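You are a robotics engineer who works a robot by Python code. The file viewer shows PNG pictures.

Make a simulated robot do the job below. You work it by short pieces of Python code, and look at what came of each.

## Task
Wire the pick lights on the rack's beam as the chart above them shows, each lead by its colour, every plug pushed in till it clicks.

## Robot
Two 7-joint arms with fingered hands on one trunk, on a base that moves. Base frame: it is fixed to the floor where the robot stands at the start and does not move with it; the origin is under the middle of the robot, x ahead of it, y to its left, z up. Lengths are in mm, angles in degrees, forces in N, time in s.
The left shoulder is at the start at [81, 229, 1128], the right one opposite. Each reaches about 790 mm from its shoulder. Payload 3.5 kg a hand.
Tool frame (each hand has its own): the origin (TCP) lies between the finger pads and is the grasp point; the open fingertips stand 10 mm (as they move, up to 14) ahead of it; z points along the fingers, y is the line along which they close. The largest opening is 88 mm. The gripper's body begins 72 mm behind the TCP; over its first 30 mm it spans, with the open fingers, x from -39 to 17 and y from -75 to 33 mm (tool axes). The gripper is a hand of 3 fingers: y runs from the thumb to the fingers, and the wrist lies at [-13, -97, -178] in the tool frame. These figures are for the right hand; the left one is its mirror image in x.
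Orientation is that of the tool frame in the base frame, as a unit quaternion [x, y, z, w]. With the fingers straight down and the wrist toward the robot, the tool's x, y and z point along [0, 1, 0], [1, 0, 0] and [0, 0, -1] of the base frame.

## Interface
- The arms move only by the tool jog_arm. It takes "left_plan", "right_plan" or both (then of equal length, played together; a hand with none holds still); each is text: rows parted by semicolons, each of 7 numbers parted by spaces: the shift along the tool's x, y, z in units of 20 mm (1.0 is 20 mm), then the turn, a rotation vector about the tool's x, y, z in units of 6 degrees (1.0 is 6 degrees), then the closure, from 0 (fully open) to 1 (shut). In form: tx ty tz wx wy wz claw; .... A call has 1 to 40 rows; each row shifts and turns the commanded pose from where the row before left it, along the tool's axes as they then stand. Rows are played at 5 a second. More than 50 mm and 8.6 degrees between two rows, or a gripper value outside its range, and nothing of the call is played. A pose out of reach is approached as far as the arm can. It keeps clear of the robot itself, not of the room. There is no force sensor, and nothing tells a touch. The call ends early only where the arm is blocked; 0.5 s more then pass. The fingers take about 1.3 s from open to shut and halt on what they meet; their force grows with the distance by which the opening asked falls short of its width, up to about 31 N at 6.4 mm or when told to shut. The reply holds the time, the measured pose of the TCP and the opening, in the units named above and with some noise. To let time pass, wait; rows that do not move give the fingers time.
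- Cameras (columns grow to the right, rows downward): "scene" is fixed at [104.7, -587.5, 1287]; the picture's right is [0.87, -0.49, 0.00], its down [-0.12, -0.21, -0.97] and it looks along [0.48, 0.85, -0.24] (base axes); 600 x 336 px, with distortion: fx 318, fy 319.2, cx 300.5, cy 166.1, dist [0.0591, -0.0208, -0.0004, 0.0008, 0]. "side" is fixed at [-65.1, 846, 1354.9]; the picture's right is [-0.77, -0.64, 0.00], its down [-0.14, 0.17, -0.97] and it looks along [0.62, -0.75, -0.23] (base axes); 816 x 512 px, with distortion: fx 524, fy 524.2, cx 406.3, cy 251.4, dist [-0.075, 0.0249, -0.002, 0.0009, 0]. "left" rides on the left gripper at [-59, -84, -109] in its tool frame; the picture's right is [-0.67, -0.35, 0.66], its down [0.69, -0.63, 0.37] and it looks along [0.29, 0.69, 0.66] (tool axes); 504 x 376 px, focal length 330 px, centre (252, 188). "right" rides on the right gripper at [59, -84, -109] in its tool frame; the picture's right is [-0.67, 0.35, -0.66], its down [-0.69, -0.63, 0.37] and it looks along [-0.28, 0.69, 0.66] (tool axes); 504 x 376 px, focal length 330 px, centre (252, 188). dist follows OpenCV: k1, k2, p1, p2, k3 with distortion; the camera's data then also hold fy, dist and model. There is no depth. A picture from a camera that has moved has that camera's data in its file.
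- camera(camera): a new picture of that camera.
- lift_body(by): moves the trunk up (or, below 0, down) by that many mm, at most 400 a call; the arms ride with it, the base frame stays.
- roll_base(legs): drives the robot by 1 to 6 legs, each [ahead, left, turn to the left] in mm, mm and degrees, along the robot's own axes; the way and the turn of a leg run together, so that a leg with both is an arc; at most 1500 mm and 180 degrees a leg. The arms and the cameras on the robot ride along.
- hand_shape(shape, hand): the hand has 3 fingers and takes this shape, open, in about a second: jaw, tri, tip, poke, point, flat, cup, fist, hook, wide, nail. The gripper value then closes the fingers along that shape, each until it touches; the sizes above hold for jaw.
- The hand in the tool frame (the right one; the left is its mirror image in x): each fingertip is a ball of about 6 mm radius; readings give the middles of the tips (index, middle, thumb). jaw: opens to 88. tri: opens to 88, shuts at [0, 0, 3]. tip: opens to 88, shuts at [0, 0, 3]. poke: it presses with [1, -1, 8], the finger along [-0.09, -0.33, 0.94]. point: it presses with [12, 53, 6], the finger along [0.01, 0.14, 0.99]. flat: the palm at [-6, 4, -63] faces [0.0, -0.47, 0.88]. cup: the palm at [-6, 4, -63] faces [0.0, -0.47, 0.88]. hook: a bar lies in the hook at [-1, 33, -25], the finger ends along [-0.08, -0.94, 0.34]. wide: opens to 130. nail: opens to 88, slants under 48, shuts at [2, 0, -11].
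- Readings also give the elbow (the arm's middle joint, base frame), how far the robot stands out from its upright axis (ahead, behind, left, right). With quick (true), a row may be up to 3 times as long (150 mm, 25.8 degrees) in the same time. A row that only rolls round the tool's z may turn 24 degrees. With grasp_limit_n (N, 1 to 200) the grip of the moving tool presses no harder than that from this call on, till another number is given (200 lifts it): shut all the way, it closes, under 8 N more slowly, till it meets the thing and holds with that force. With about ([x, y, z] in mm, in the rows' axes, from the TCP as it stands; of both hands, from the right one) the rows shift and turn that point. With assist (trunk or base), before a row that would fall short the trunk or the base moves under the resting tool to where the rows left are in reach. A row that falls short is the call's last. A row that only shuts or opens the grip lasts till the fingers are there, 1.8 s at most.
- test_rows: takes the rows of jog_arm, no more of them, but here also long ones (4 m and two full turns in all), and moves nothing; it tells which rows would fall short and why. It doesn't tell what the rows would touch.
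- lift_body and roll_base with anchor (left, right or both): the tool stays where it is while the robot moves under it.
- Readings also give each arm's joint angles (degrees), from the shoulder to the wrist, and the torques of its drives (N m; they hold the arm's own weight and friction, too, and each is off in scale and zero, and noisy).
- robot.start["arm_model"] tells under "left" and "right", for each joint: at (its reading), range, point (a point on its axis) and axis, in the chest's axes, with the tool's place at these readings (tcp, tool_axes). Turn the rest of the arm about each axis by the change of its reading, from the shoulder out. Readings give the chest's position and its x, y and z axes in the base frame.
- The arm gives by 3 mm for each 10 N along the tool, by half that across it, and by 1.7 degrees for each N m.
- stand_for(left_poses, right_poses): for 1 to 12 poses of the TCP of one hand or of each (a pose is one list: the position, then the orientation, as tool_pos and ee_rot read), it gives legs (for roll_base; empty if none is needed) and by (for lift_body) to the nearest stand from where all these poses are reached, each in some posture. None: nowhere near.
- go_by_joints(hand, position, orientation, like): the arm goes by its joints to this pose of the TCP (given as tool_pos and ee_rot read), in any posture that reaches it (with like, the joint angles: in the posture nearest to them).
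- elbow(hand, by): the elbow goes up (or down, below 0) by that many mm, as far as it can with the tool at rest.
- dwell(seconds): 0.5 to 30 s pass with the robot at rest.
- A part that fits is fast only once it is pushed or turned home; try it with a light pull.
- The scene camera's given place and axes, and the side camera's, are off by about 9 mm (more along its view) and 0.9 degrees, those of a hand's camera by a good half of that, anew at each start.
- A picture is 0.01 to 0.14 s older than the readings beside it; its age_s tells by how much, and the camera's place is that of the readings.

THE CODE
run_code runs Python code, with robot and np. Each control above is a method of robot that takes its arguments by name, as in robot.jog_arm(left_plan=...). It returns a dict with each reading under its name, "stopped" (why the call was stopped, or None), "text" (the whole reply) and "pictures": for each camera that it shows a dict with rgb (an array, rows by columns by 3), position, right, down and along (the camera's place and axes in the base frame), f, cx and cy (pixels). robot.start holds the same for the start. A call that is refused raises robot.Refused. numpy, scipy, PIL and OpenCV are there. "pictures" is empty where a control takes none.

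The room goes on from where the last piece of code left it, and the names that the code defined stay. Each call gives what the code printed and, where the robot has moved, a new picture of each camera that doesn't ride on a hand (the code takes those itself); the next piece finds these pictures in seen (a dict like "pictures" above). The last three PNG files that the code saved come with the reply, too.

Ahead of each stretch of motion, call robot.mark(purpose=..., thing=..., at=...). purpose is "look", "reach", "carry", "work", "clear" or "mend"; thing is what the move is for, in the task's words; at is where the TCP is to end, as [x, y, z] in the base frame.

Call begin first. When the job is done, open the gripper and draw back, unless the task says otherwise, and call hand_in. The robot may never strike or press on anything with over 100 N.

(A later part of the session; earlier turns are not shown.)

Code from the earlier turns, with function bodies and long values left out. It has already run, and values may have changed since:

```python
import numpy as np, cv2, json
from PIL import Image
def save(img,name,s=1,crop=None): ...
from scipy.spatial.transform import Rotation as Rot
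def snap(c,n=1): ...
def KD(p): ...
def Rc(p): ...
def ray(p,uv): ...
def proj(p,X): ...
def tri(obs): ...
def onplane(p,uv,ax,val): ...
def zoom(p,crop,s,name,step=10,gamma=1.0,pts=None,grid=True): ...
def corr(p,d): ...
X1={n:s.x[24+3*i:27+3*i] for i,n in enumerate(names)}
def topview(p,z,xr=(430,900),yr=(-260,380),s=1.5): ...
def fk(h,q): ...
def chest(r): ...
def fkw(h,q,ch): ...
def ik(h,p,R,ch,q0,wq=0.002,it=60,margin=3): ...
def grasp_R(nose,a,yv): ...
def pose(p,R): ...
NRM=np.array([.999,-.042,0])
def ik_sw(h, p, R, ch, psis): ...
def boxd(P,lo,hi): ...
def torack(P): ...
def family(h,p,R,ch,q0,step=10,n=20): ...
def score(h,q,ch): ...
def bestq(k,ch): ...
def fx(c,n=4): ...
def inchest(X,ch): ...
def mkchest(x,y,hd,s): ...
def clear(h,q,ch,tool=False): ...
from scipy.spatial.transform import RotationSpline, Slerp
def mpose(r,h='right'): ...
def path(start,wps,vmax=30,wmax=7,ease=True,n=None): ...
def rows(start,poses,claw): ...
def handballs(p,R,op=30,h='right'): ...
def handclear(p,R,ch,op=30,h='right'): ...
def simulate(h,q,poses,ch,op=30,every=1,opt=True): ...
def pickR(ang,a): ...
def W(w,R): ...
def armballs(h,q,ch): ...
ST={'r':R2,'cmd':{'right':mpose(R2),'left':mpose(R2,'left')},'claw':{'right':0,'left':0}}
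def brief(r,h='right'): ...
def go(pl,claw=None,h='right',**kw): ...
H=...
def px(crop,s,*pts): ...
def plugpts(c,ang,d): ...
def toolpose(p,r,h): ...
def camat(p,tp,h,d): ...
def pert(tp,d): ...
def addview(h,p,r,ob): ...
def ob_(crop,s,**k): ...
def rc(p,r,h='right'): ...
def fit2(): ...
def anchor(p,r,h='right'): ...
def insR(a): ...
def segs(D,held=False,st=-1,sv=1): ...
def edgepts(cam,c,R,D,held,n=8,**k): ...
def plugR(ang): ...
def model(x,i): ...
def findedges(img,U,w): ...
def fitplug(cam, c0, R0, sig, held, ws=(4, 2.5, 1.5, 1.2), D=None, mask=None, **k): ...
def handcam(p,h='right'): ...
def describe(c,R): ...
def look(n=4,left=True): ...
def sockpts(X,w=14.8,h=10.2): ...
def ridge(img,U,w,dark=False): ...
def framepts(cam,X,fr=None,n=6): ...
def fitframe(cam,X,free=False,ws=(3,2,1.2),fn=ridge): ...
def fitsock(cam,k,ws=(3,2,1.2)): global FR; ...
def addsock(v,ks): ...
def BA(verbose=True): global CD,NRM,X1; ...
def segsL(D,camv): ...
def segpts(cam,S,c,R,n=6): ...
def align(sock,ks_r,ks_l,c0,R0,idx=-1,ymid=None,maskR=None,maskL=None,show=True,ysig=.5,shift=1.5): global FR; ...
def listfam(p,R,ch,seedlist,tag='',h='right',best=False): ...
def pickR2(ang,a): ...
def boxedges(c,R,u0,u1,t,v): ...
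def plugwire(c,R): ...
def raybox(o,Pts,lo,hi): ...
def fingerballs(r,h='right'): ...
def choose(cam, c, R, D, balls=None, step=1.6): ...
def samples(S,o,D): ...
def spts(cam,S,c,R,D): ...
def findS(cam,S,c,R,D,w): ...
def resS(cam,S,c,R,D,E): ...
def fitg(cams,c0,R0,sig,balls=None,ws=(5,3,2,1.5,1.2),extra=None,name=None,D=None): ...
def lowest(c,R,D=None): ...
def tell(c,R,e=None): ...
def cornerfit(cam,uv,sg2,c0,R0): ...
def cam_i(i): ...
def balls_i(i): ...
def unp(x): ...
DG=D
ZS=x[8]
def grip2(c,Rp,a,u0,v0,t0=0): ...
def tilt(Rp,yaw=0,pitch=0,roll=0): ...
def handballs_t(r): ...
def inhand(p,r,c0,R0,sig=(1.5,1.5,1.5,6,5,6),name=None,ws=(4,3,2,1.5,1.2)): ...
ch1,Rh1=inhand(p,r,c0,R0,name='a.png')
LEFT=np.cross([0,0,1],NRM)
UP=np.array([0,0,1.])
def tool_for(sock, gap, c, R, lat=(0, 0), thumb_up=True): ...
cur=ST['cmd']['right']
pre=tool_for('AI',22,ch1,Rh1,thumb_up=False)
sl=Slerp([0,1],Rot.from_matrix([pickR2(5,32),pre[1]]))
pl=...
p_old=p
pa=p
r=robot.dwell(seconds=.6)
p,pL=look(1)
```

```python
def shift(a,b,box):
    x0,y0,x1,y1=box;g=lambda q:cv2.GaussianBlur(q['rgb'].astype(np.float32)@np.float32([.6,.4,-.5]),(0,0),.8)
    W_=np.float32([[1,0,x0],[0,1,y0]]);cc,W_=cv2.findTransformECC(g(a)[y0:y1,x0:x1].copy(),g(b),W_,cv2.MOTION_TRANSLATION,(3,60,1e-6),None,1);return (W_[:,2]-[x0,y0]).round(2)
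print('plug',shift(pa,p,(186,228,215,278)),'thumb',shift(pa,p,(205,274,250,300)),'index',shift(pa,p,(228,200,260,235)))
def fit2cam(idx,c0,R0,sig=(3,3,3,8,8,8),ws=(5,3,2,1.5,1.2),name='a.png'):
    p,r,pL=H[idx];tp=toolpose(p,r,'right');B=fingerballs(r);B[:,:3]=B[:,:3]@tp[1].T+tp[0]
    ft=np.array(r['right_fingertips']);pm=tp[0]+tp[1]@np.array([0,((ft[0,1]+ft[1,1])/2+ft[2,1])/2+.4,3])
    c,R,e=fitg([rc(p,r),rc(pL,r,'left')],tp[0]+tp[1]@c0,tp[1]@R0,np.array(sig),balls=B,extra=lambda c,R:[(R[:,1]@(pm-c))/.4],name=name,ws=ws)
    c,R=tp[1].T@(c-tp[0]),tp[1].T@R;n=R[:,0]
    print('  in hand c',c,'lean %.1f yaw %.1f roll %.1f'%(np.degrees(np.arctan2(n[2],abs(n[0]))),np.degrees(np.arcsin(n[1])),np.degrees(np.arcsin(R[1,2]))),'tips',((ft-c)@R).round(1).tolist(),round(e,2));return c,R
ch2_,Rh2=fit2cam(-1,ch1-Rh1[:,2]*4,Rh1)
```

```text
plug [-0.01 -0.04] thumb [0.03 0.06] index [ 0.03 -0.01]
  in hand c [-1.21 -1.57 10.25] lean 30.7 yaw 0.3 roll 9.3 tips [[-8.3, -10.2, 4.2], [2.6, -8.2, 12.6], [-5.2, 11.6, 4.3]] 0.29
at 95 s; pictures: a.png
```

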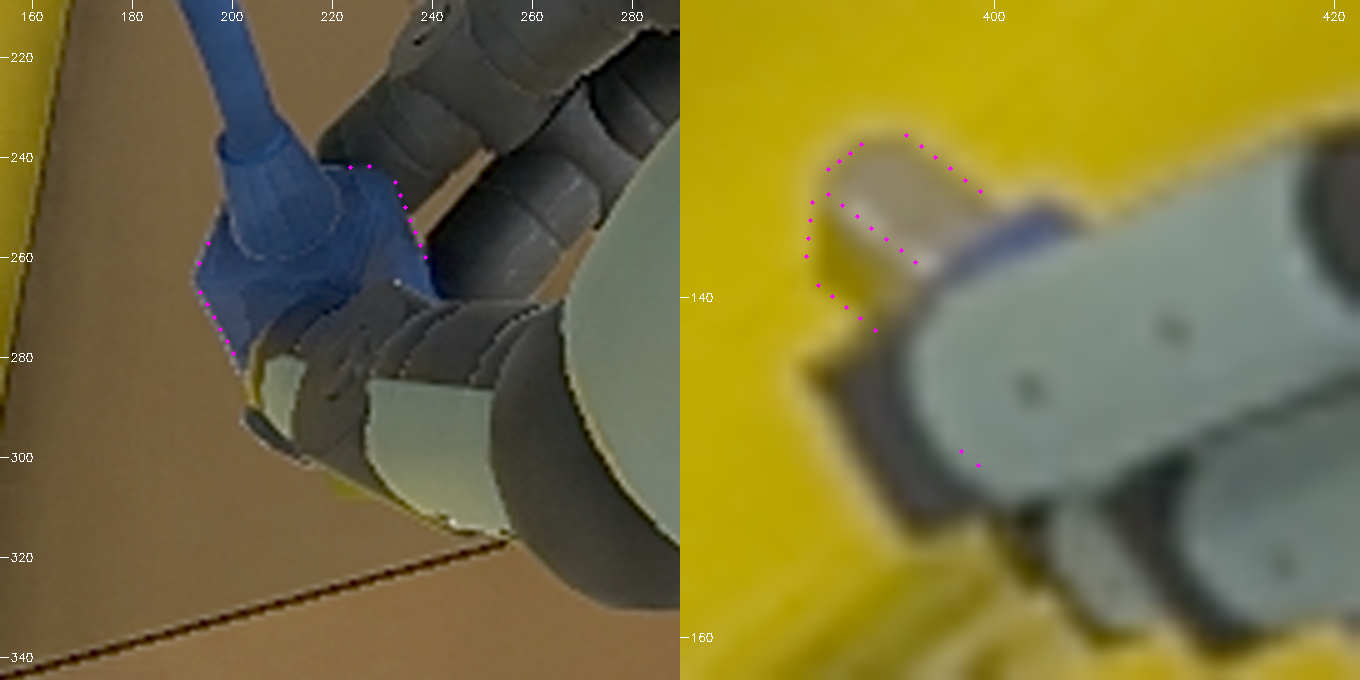

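```python
def tool_at(cw,Rw,c,R):
    Rw=Rw.copy()
    if np.linalg.det(Rw)*np.linalg.det(R)<0: Rw[:,1]*=-1
    Rt=Rw@R.T;return np.array(cw)-Rt@c,Rt
anchor(H[-1][0],H[-1][1]);cur=ST['cmd']['right']
w=tool_at([684,172,ZS+9.2],tilt(None,-6,-2,0),ch2_,Rh2);print(w)
pl=path(cur,[(np.array([530,200,828.]),Slerp([0,1],Rot.from_matrix([cur[1],w[1]]))(.75).as_matrix()),(w[0]+[-22,3,34],w[1]),(w[0]+[0,0,9],w[1])],vmax=24,wmax=6)+[(w[0]+[0,0,3],w[1]),w]
tr=robot.test_rows(right_plan=rows(cur,pl,1))['text'];print(tr)
if tr.startswith('every row'):
    robot.mark(purpose='mend',thing='grip on the blue plug',at=list(map(float,w[0])))
    r=go(pl,1);print(r['right_fingertips']);p,_=look(1,False)
    zoom(p,(130,130,330,340),5,'b.png',gamma=.65);inhand(p,r,ch2_,Rh2)
```

```text
(array([678.09, 172.88, 771.19]), array([[-0.86,  0.11,  0.49],
       [ 0.18,  0.98,  0.09],
       [-0.47,  0.16, -0.87]]))
every row is in reach
right fingertips at the last pose, as now bent (base frame): [[677.0, 182.0, 766.0], [688.0, 178.0, 774.0], [678.0, 160.0, 766.0]]
t 98.9 stopped None pos [676.8, 172.4, 773.1] open 6.3 elb [354.5, -92.0, 847.9] 
  q [82.8, 25.1, -29.3, 65.2, -134.1, 67.1, 106.1] tau [12.39, 2.95, 2.17, 2.08, -0.03, 0.26, 0.1] chest [19.3, 171.9, 971.5] [-68.0, 386.0] {"right joints allow a turn about the tool's z of": [30.0, -40.0]}
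  meas-cmd [-1.29 -0.48  1.91] [ 0.38  0.   -0.02]
[[8.7, 9.2, 3.9], [-9.9, 7.2, 2.0], [-2.8, -8.9, 2.0]]
  in hand c [-0.13 -1.78  8.5 ] lean 35.4 yaw 11.6 roll 28.7 tips [[-7.5, -11.8, 5.1], [5.9, -1.6, 13.5], [-3.0, 9.2, 2.7]] 0.5
at 99 s; pictures: scene, side, b.png
```

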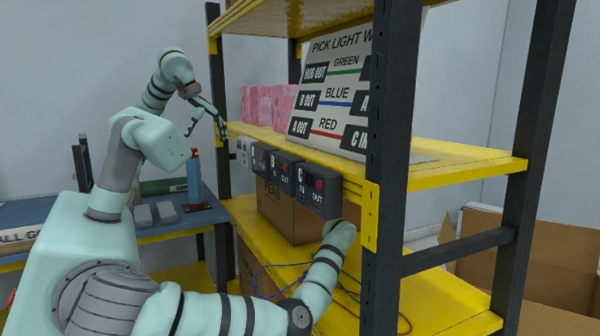

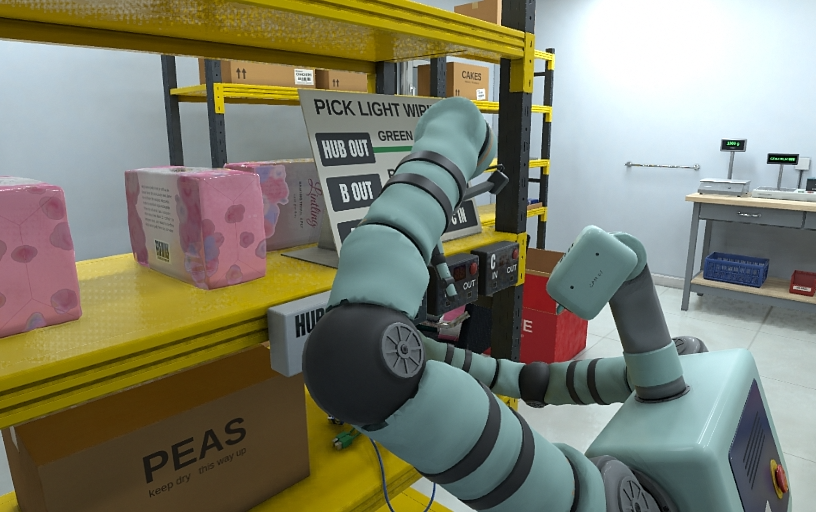

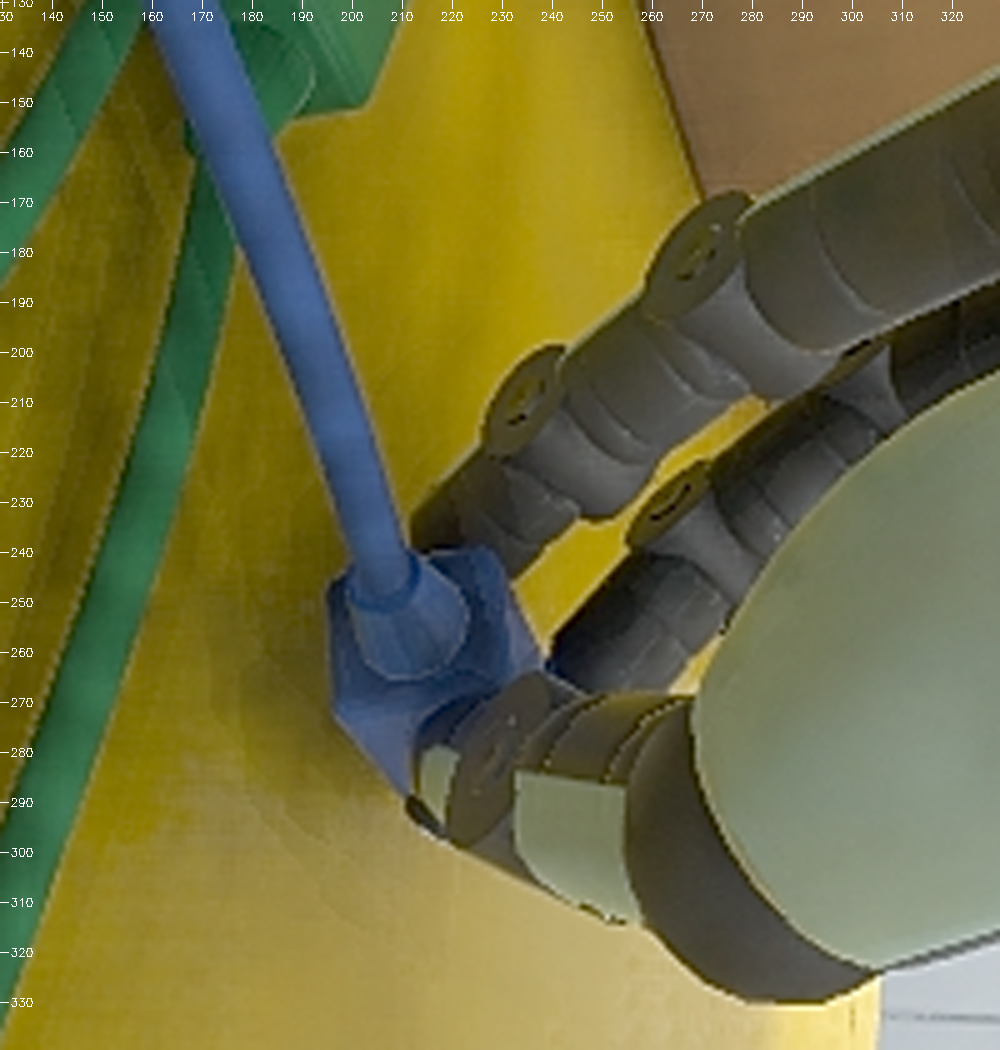

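```python
cur=ST['cmd']['right']
r=go([cur],.70);print(r['right_fingertips'])
p,pL=look(1,False);cR=rc(p,r);B=balls_i(len(H)-1)
tp=toolpose(p,r,'right');ft=tp[0]+np.array(r['right_fingertips'])@tp[1].T
c2_,R2_,e=fitg([cR],np.array([682,172,762.]),tilt(None,-4,-2,0),[3,3,.7,8,4,8],balls=B,ws=(6,4,3,2,1.5,1.2),name='a.png');tell(c2_,R2_,e);print('tips in plug frame',(ft-c2_)@R2_)
zoom(p,(130,130,330,340),5,'b.png',gamma=.65)
```

```text
t 100.5 stopped None pos [678.4, 172.9, 770.2] open 27.6 elb [351.7, -93.7, 846.5] 
  q [82.8, 25.1, -29.4, 65.1, -134.1, 67.1, 106.1] tau [15.98, 3.11, 3.88, 3.49, 0.2, -0.27, 0.04] chest [20.3, 173.1, 969.7] [-68.0, 386.0] {"right joints allow a turn about the tool's z of": [30.0, -40.0]}
  meas-cmd [ 0.31  0.02 -0.99] [ 0.3   0.13 -0.16]
[[5.2, 19.3, 3.4], [-9.1, 19.0, 3.2], [0.0, -20.4, 1.6]]
  c [677.64 172.46 761.91] yaw -0.4 pitch -10.4 roll -3.0 low 751.5 0.3097086900697999
tips in plug frame [[ -2.16 -20.79   4.86]
 [  8.65 -18.43  13.93]
 [ -2.44  19.29   4.35]]
at 101 s; pictures: scene, side, a.png, b.png
```

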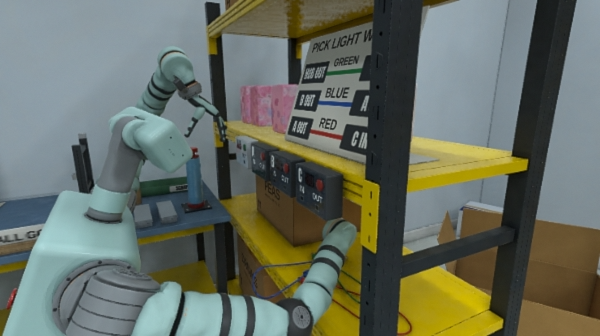

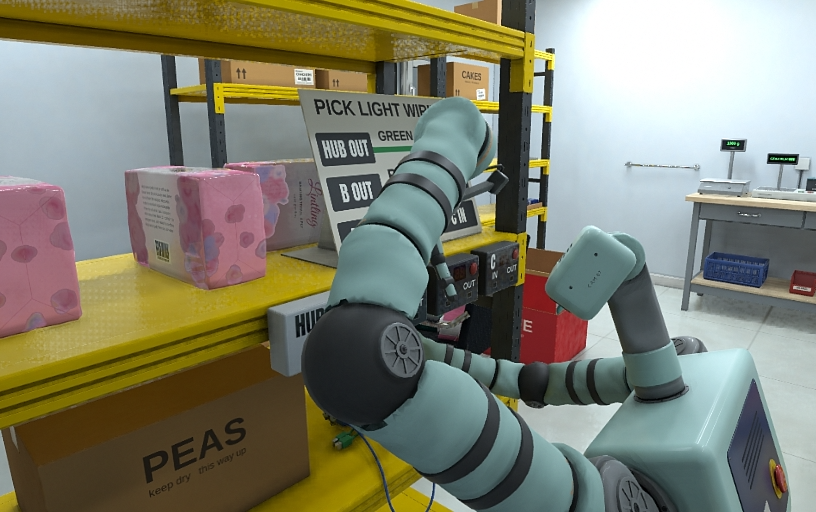

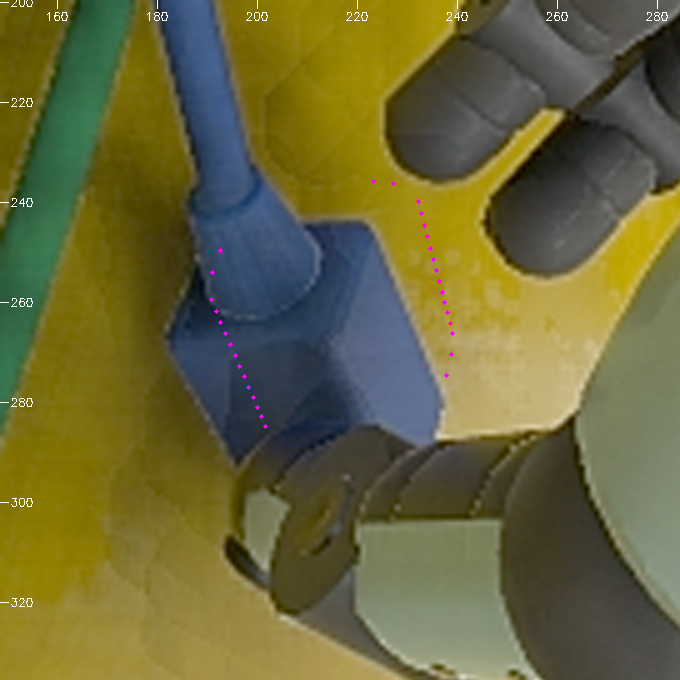

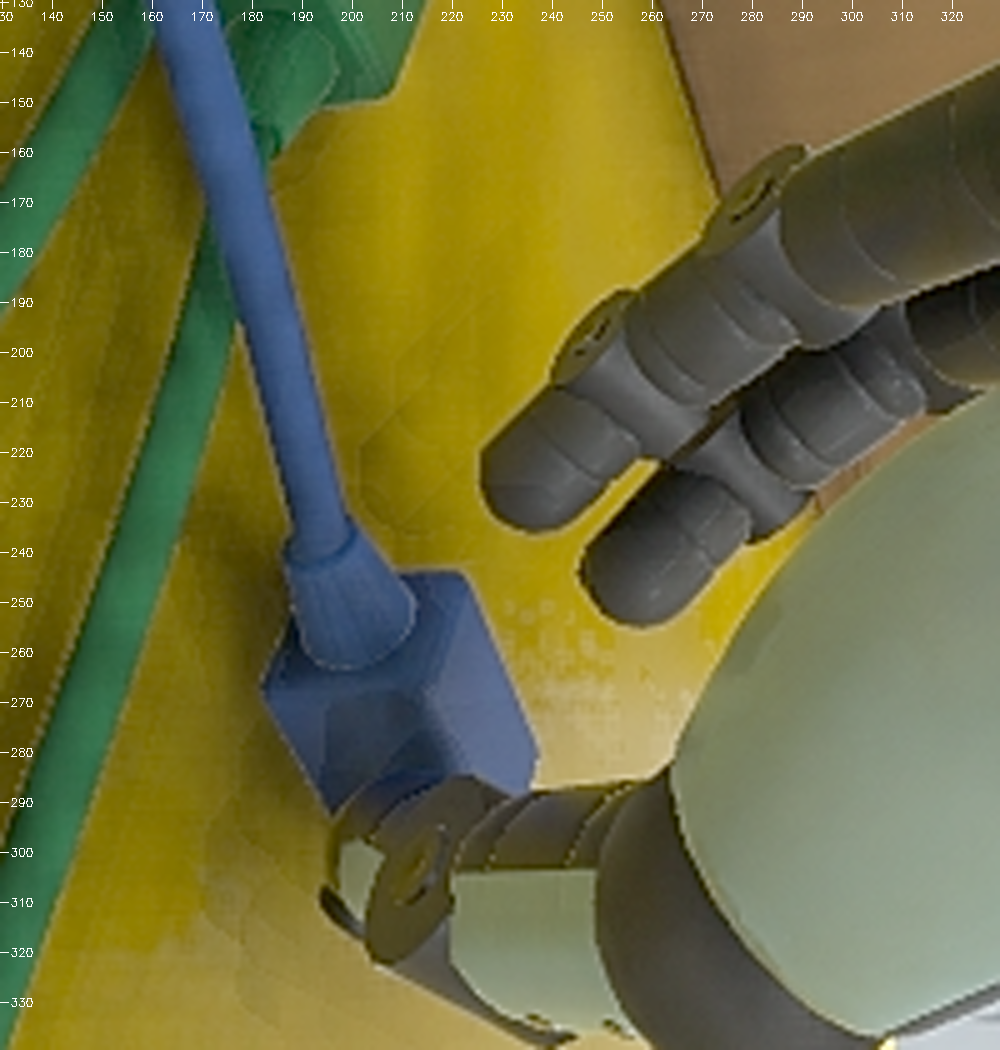

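```python
uv=px((130,130),5,(466,571),(408,692),(259,686),(542,760));sg2=np.array([(-1,-1,1),(-1,1,1),(-1,1,-1),(1,-1,1)])
c2_,R2_=cornerfit(cR,np.array(uv),sg2,np.array([680,168,762.]),tilt(None,-4,-2,0));tell(c2_,R2_)
c2_,R2_,e=fitg([cR],c2_,R2_,[3,3,.7,5,4,5],balls=B,ws=(2.5,1.5,1.2),extra=lambda c,R:[(lowest(c,R)-ZS)/.15],name='a.png');tell(c2_,R2_,e);print('tips in plug frame',(ft-c2_)@R2_)
Sc3=fx('scene',2);zoom(Sc3,(235,235,365,336),9,'b.png',gamma=.7,pts=proj(Sc3,c2_))
```

```text
corner rms 0.704469102323915
  c [677.09 166.2  761.2 ] yaw -8.1 pitch -0.7 roll -3.7 low 753.0 None
  c [677.51 166.24 761.26] yaw -10.2 pitch -0.0 roll 2.3 low 753.3 0.2740219294704031
tips in plug frame [[ -5.48 -25.88   7.95]
 [  7.06 -24.89  14.75]
 [  0.55  13.53   3.82]]
at 101 s; pictures: a.png, b.png
```

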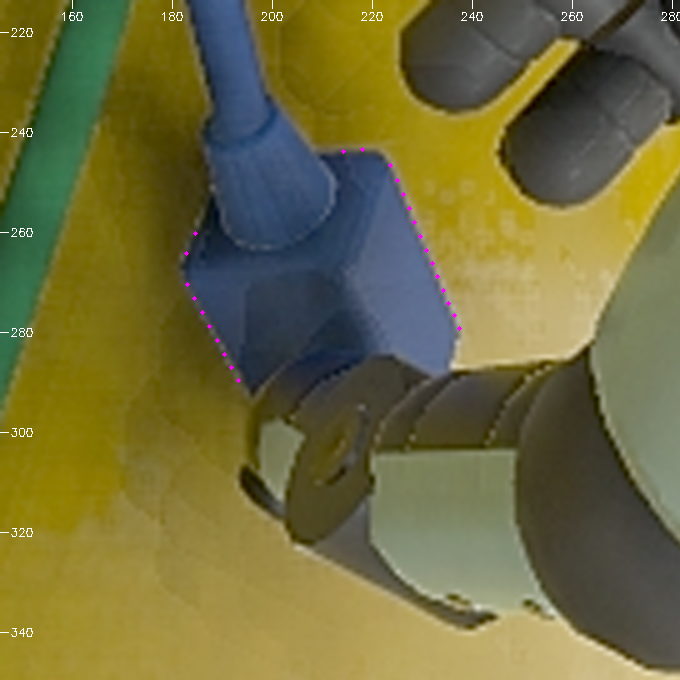

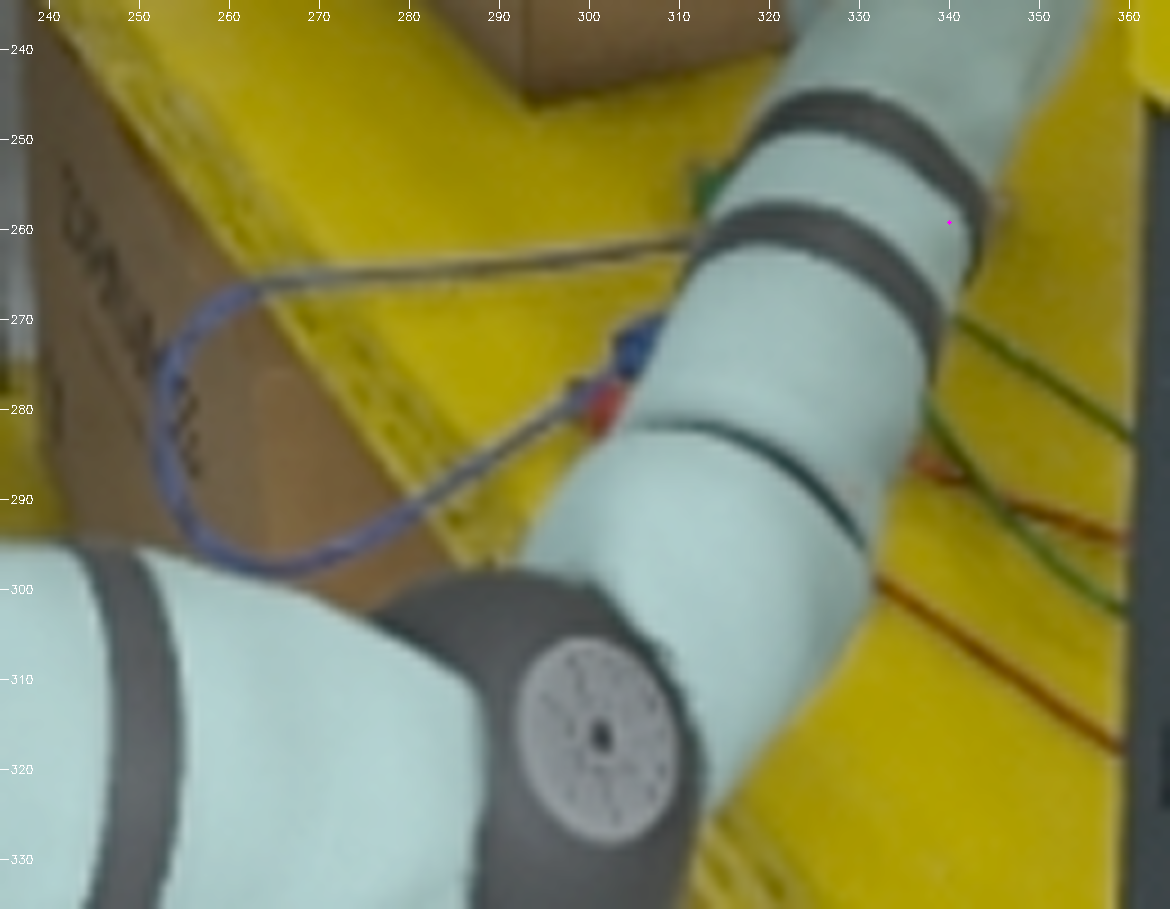

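```python
anchor(p,r);cur=ST['cmd']['right']
Rp=tilt(None,-9,0,0);cb=np.array([677.5,166.2,ZS+7.75])
w=grip2(cb,Rp,20,-4.3,.1)
print((w[0]+np.array([[5.2,12,3.4],[-9.1,12,3.2],[0,-13,2.2]])@w[1].T-cb)@Rp)
pl=path(cur,[(w[0]+[0,0,3],w[1])],vmax=5,wmax=4.5)+[w]
r=go(pl,.70);p,_=look(1,False);cR=rc(p,r);B=balls_i(len(H)-1)
tp=toolpose(p,r,'right');ft=tp[0]+np.array(r['right_fingertips'])@tp[1].T;print(tp[0]-w[0])
c2_,R2_,e=fitg([cR],cb,Rp,[2,2,.3,2,1,4],balls=B,ws=(4,2.5,1.5,1.2),extra=lambda c,R:[(lowest(c,R)-ZS)/.15],name='a.png');tell(c2_,R2_,e);print('tips in plug frame',(ft-c2_)@R2_)
```

```text
[[ -8.02 -12.    -2.05]
 [  5.35 -12.     3.02]
 [ -3.55  13.     0.85]]
t 102.6 stopped None pos [675.2, 166.1, 764.6] open 27.4 elb [369.0, -76.1, 884.1] 
  q [90.9, 24.3, -35.5, 55.4, -135.1, 77.3, 106.4] tau [16.28, 3.97, 3.88, 3.12, 0.18, -0.18, 0.02] chest [20.4, 173.2, 969.7] [-68.0, 386.0] {"right joints allow a turn about the tool's z of": [40.0, -20.0]}
  meas-cmd [ 1.95 -0.77  0.5 ] [-0.18 -0.2   0.01]
[ 1.28 -1.14  1.22]
  c [679.58 165.75 761.31] yaw -10.2 pitch -0.2 roll 1.0 low 753.4 0.3405845551180271
tips in plug frame [[ -9.06 -18.31  -0.74]
 [  4.27 -18.21   4.46]
 [ -4.    21.34   2.18]]
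at 103 s; pictures: scene, side, a.png
```

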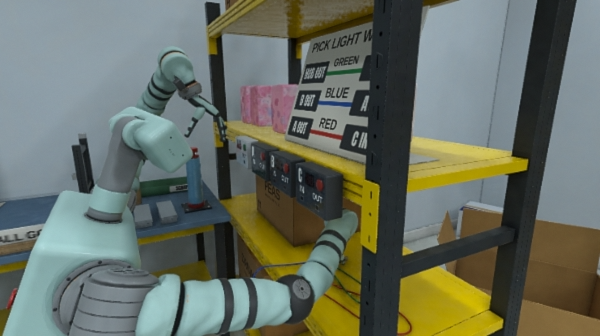

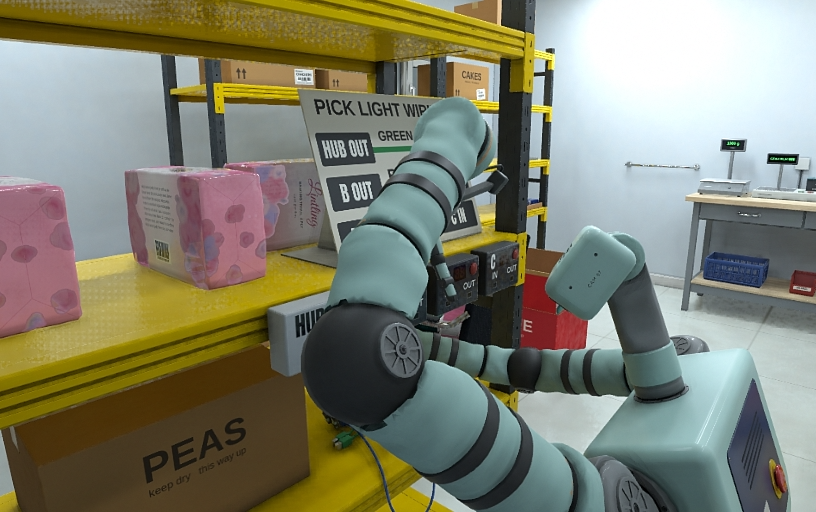

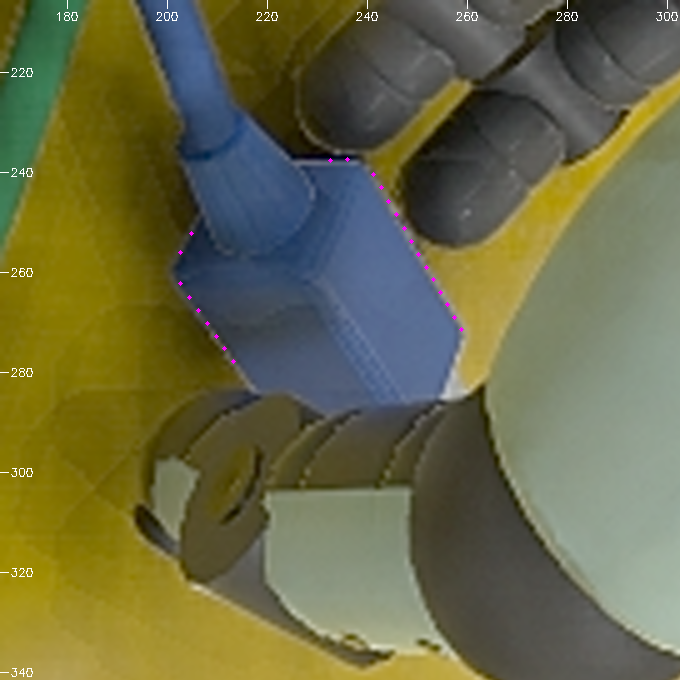

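```python
cur=ST['cmd']['right'];w=(cur[0]+Rp[:,0]*1+[0,0,-1.1],cur[1])
r=go([w,w,w,w,w],[.70,1,1,1,1],grasp_limit_n=15);print(r['right_fingertips'])
p,_=look(1,False);pa=p
tp=toolpose(p,r,'right');c0=tp[1].T@(c2_-tp[0]);c0[1]=-1;R0=tp[1].T@Rp
ch1,Rh1=inhand(p,r,c0,R0,sig=(1,1.5,1,4,2,5))
robot.mark(purpose='carry',thing='blue lead plug to A IN',at=list(map(float,X1['AI']-NRM*20)))
pl=path(w,[(w[0]+[-5,2,22],w[1]),(w[0]+[-50,12,45],w[1])],vmax=16)
r=go(pl,1);print(r['right_fingertips']);p,_=look(1,False)
ch2_,Rh2=inhand(p,r,ch1,Rh1,name='a.png')
Image.fromarray(np.hstack([zoom(q_,(180,195,280,325),7,None,gamma=.65) for q_ in (pa,p)])).save('b.png')
```

```text
t 104.3 stopped None pos [674.5, 165.2, 764.9] open 9.5 elb [370.6, -72.5, 883.4] 
  q [90.8, 24.2, -35.4, 55.2, -134.9, 77.2, 106.1] tau [14.7, 4.15, 3.08, 2.09, 0.0, -0.03, -0.05] chest [19.9, 173.3, 969.8] [-68.0, 386.0] {"right joints allow a turn about the tool's z of": [40.0, -20.0]}
  meas-cmd [ 0.26 -1.52  1.9 ] [-0.06 -0.2   0.03]
[[4.9, 10.1, 3.0], [-9.2, 10.6, 3.2], [0.4, -12.5, 2.2]]
  in hand c [-2.75 -0.87  4.38] lean 20.5 yaw -3.8 roll 1.4 tips [[-8.4, -10.5, -1.1], [4.9, -11.7, 3.6], [-2.9, 11.9, 0.7]] 0.26
t 106.0 stopped None pos [624.4, 176.7, 807.6] open 7.8 elb [366.4, -104.0, 885.5] 
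  q [89.7, 29.7, -37.3, 74.4, -139.0, 84.8, 118.5] tau [16.03, 3.44, 4.83, 2.86, 0.05, -0.2, 0.05] chest [20.4, 173.1, 969.7] [-68.0, 386.0] {"right joints allow a turn about the tool's z of": [30.0, -50.0]}
  meas-cmd [ 0.16 -2.02 -0.4 ] [-0.17 -0.08  0.01]
[[5.0, 10.0, 4.1], [-9.2, 10.6, 3.2], [0.4, -12.5, 2.2]]
  in hand c [-2.54 -0.92  4.92] lean 20.7 yaw -3.4 roll 2.4 tips [[-8.0, -10.5, -1.5], [4.9, -11.7, 4.4], [-3.0, 11.8, 1.0]] 0.11
at 106 s; pictures: scene, side, a.png, b.png
```

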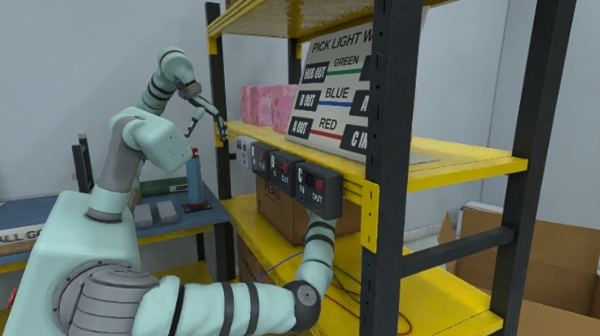

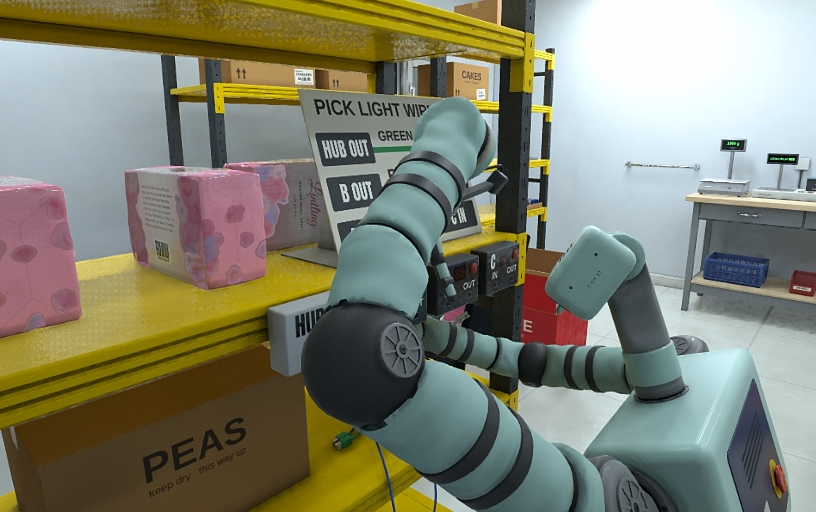

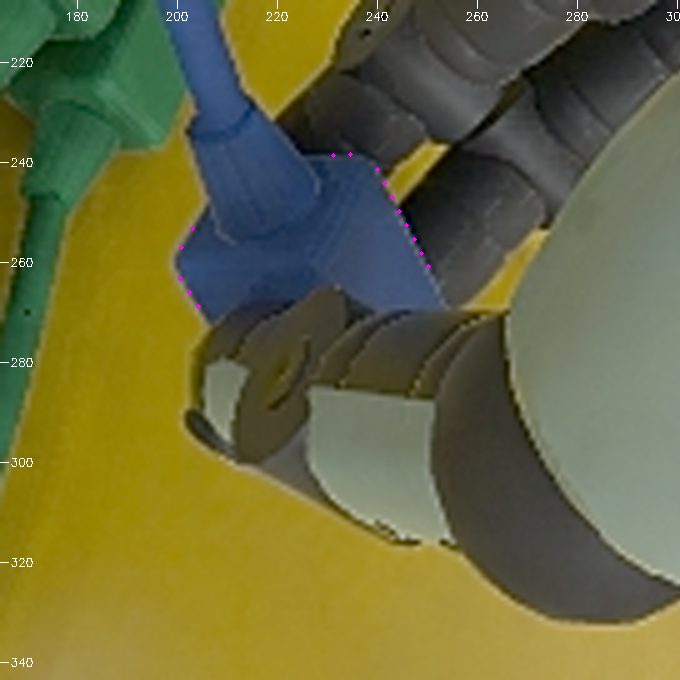

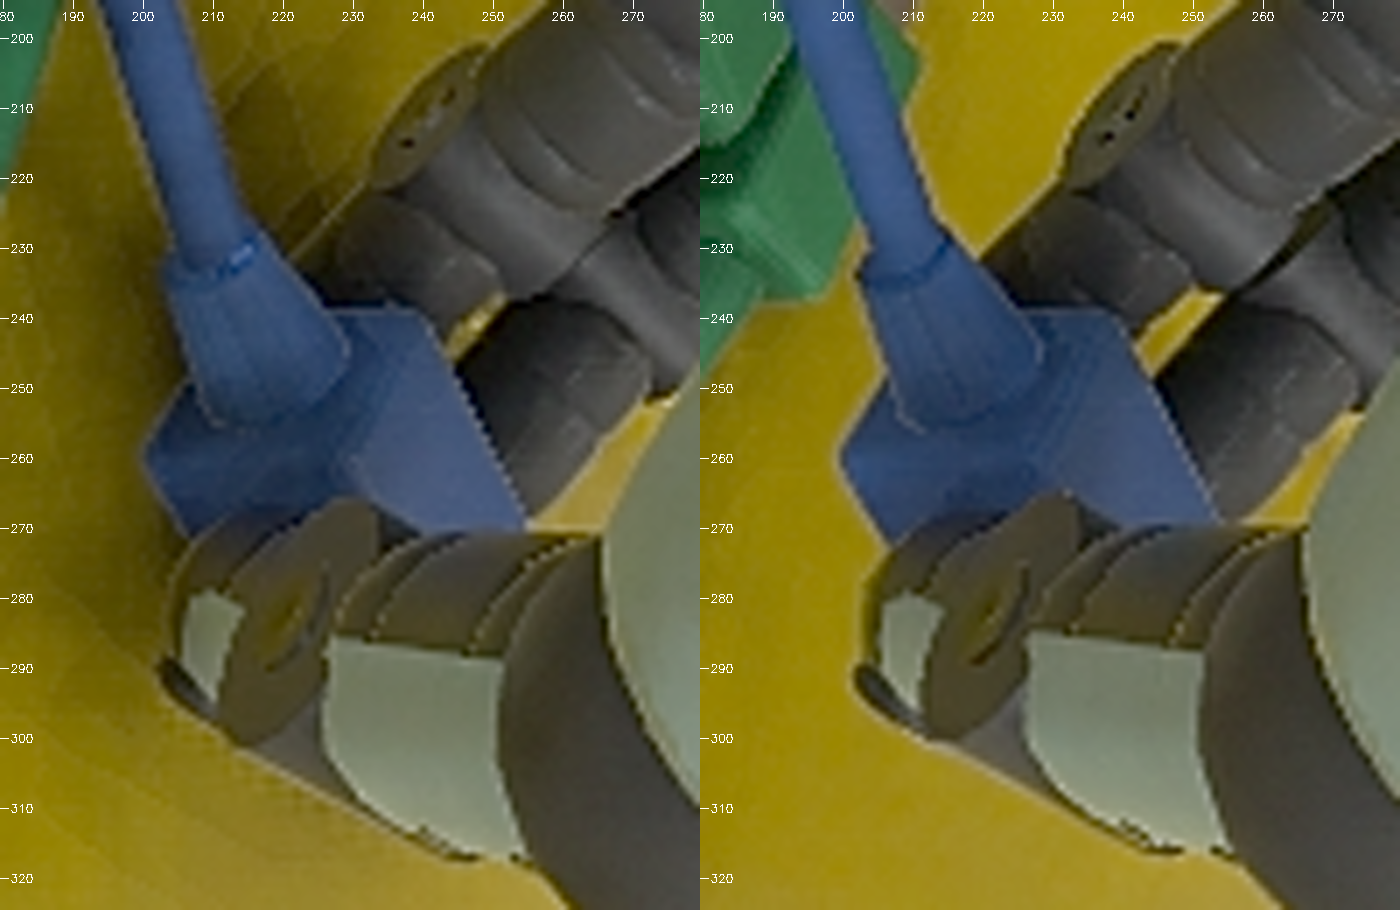

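```python
cur=ST['cmd']['right'];pre=tool_for('AI',22,ch2_,Rh2,thumb_up=False);print(pre)
sl=Slerp([0,1],Rot.from_matrix([pickR2(5,30),pre[1]]))
pl=path(cur,[(np.array([520,205,815.]),pickR2(5,30)),(np.array([415,240,885.]),sl(.4).as_matrix()),(np.array([385,270,1000.]),sl(.85).as_matrix()),pre],vmax=24,wmax=6)
q=simulate('right',r['right_joint angles'],pl+[tool_for('AI',-12,ch2_,Rh2,thumb_up=False)],chest(r),every=2,opt=False)
tr=robot.test_rows(right_plan=rows(cur,pl+[tool_for('AI',-16,ch2_,Rh2,thumb_up=False)],1))['text'];print(len(pl),tr)
k=[i for i,w in enumerate(pl) if w[0][0]<490][0]+1
if tr.startswith('every row'):
    pa=p;r=go(pl[:k],1);print(r['right_fingertips']);p,_=look(1,False);ch2_,Rh2=inhand(p,r,ch2_,Rh2)
    Image.fromarray(np.hstack([zoom(q_,(180,195,280,325),7,None,gamma=.65) for q_ in (pa,p)])).save('b.png')
```

```text
(array([ 389.02,  277.16, 1065.98]), array([[-0.92, -0.06,  0.39],
       [ 0.39, -0.04,  0.92],
       [-0.04,  1.  ,  0.06]]))
1 [612. 182. 808.] q [  88.   30.  -37.   78. -139.   85.  119.] e 0 elb [ 366. -107.  878.] units 48 | lower 43
3 [566. 193. 810.] q [  84.   33.  -38.   92. -141.   85.  122.] e 0 elb [ 357. -126.  863.] units 27 | lower 44
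5 [521. 205. 815.] q [  82.   34.  -39.  104. -143.   85.  123.] e 0 elb [ 351. -138.  853.] units 25 | lower 49
7 [480. 216. 828.] q [  73.   33.  -33.  114. -144.   80.  129.] e 0 elb [ 329. -148.  816.] units 36 | lower 60
9 [443. 228. 853.] q [  66.   30.  -28.  123. -144.   76.  135.] e 0 elb [ 308. -146.  783.] units 53 | units 76
11 [417. 239. 881.] q [  61.   26.  -24.  128. -144.   71.  138.] e 0 elb [ 287. -132.  754.] units 71 | units 81
13 [404. 248. 909.] q [  56.   20.  -21.  130. -143.   64.  140.] e 0 elb [ 265. -111.  728.] units 85 | units 73
15 [393. 257. 940.] q [  52.   13.  -19.  131. -141.   57.  140.] e 0 elb [244. -82. 709.] units 96 | units 66
17 [386. 266. 975.] q [  50.    5.  -19.  131. -138.   49.  140.] e 0 elb [226. -49. 697.] units 103 | units 58
19 [ 385.  272. 1016.] q [  50.   -2.  -18.  129. -135.   42.  140.] e 0 elb [217. -11. 697.] trunk 92 | units 41
21 [ 388.  276. 1058.] q [  53.   -8.  -17.  126. -135.   38.  142.] e 0 elb [218.  24. 708.] trunk 84 | units 37
23 [ 423.  276. 1066.] q [  57.   -6.  -13.  120. -125.   33.  138.] e 0 elb [242.  17. 720.] units 61 | units 2
22 every row is in reach
right fingertips at the last pose, as now bent (base frame): [[424.0, 281.0, 1076.0], [436.0, 274.0, 1077.0], [429.0, 278.0, 1054.0]]
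t 107.9 stopped None pos [479.9, 214.5, 828.6] open 8.4 elb [327.1, -149.8, 818.7] 
  q [73.3, 33.5, -33.2, 114.8, -144.0, 80.8, 129.5] tau [12.92, 2.94, 5.16, 2.31, 0.07, -0.35, 0.09] chest [19.8, 173.0, 969.8] [-68.0, 386.0] {"right joints allow a turn about the tool's z of": [20.0, -270.0]}
  meas-cmd [-0.34 -1.91  0.38] [-0.02  0.2  -0.28]
[[5.1, 9.0, 4.5], [-9.2, 8.4, 2.7], [0.4, -12.5, 2.2]]
  in hand c [-2.32 -1.68  4.1 ] lean 20.2 yaw -4.0 roll 2.5 tips [[-7.6, -10.3, -2.5], [5.3, -10.3, 4.1], [-2.5, 11.0, 0.4]] 0.17
at 108 s; pictures: scene, side, b.png
```

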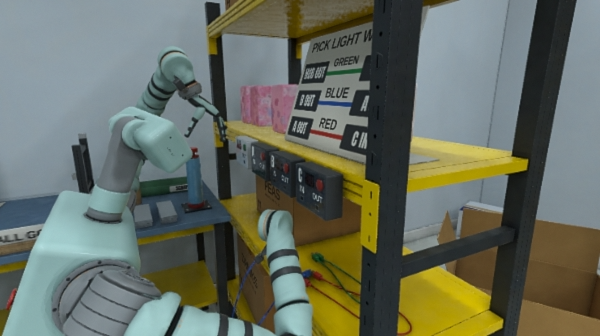

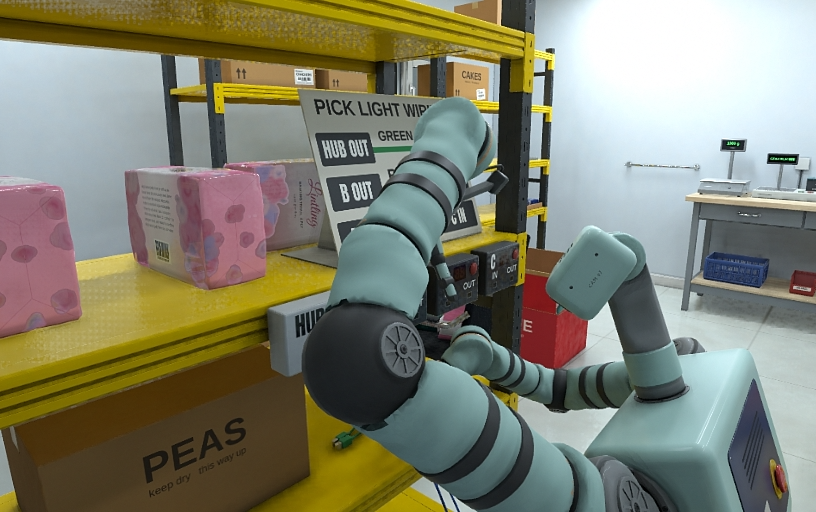

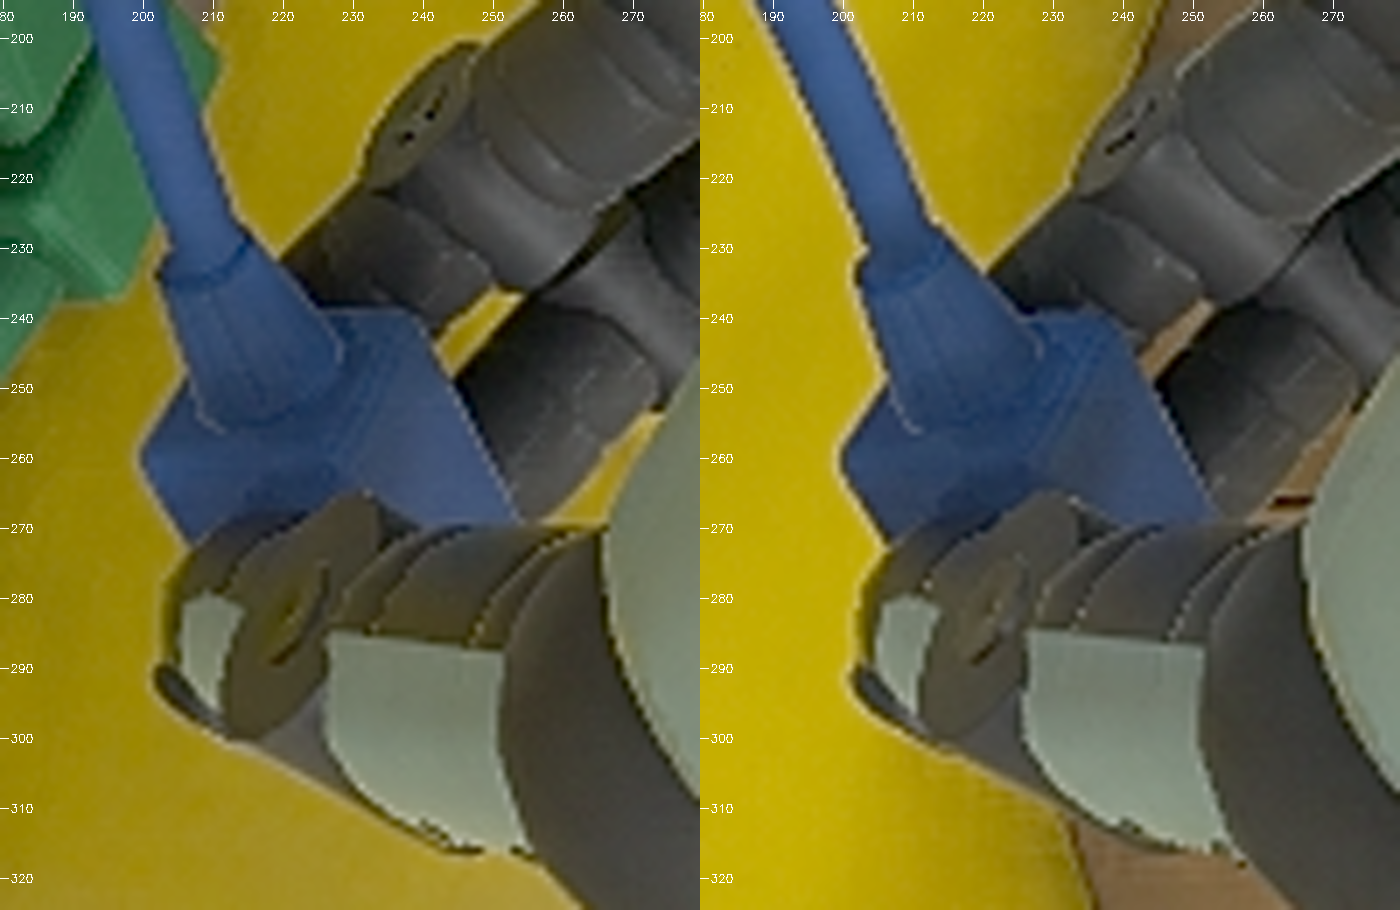

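```python
pa=p;r=go(pl[k:],1);print(r['right_fingertips']);p,pL=look(1)
save(np.hstack([pL['rgb'],p['rgb']]),'a.png',1.5)
cL=rc(pL,r,'left');tp=toolpose(p,r,'right')
zoom(pL,(285,70,385,170),10,'b.png',gamma=.6,pts=np.vstack([proj(cL,plugwire(tp[0]+tp[1]@ch2_,tp[1]@Rh2))[168::2],framepts(cL,X1['AI']).reshape(-1,2)]))
```

```text
t 111.8 stopped None pos [389.0, 278.0, 1066.3] open 8.2 elb [237.4, 0.9, 716.8] 
  q [56.1, -2.8, -19.2, 126.3, -138.7, 30.7, 154.1] tau [8.88, -2.58, 0.89, 2.94, 0.16, -0.4, 0.02] chest [20.3, 172.2, 969.1] [-68.0, 386.0] {"right joints allow a turn about the tool's z of": [10.0, -20.0]}
  meas-cmd [-0.02  0.84  0.32] [-0.31  0.28  0.09]
[[4.6, 10.4, 3.9], [-9.9, 10.0, 3.0], [0.4, -12.5, 2.2]]
at 113 s; pictures: scene, side, a.png, b.png
```

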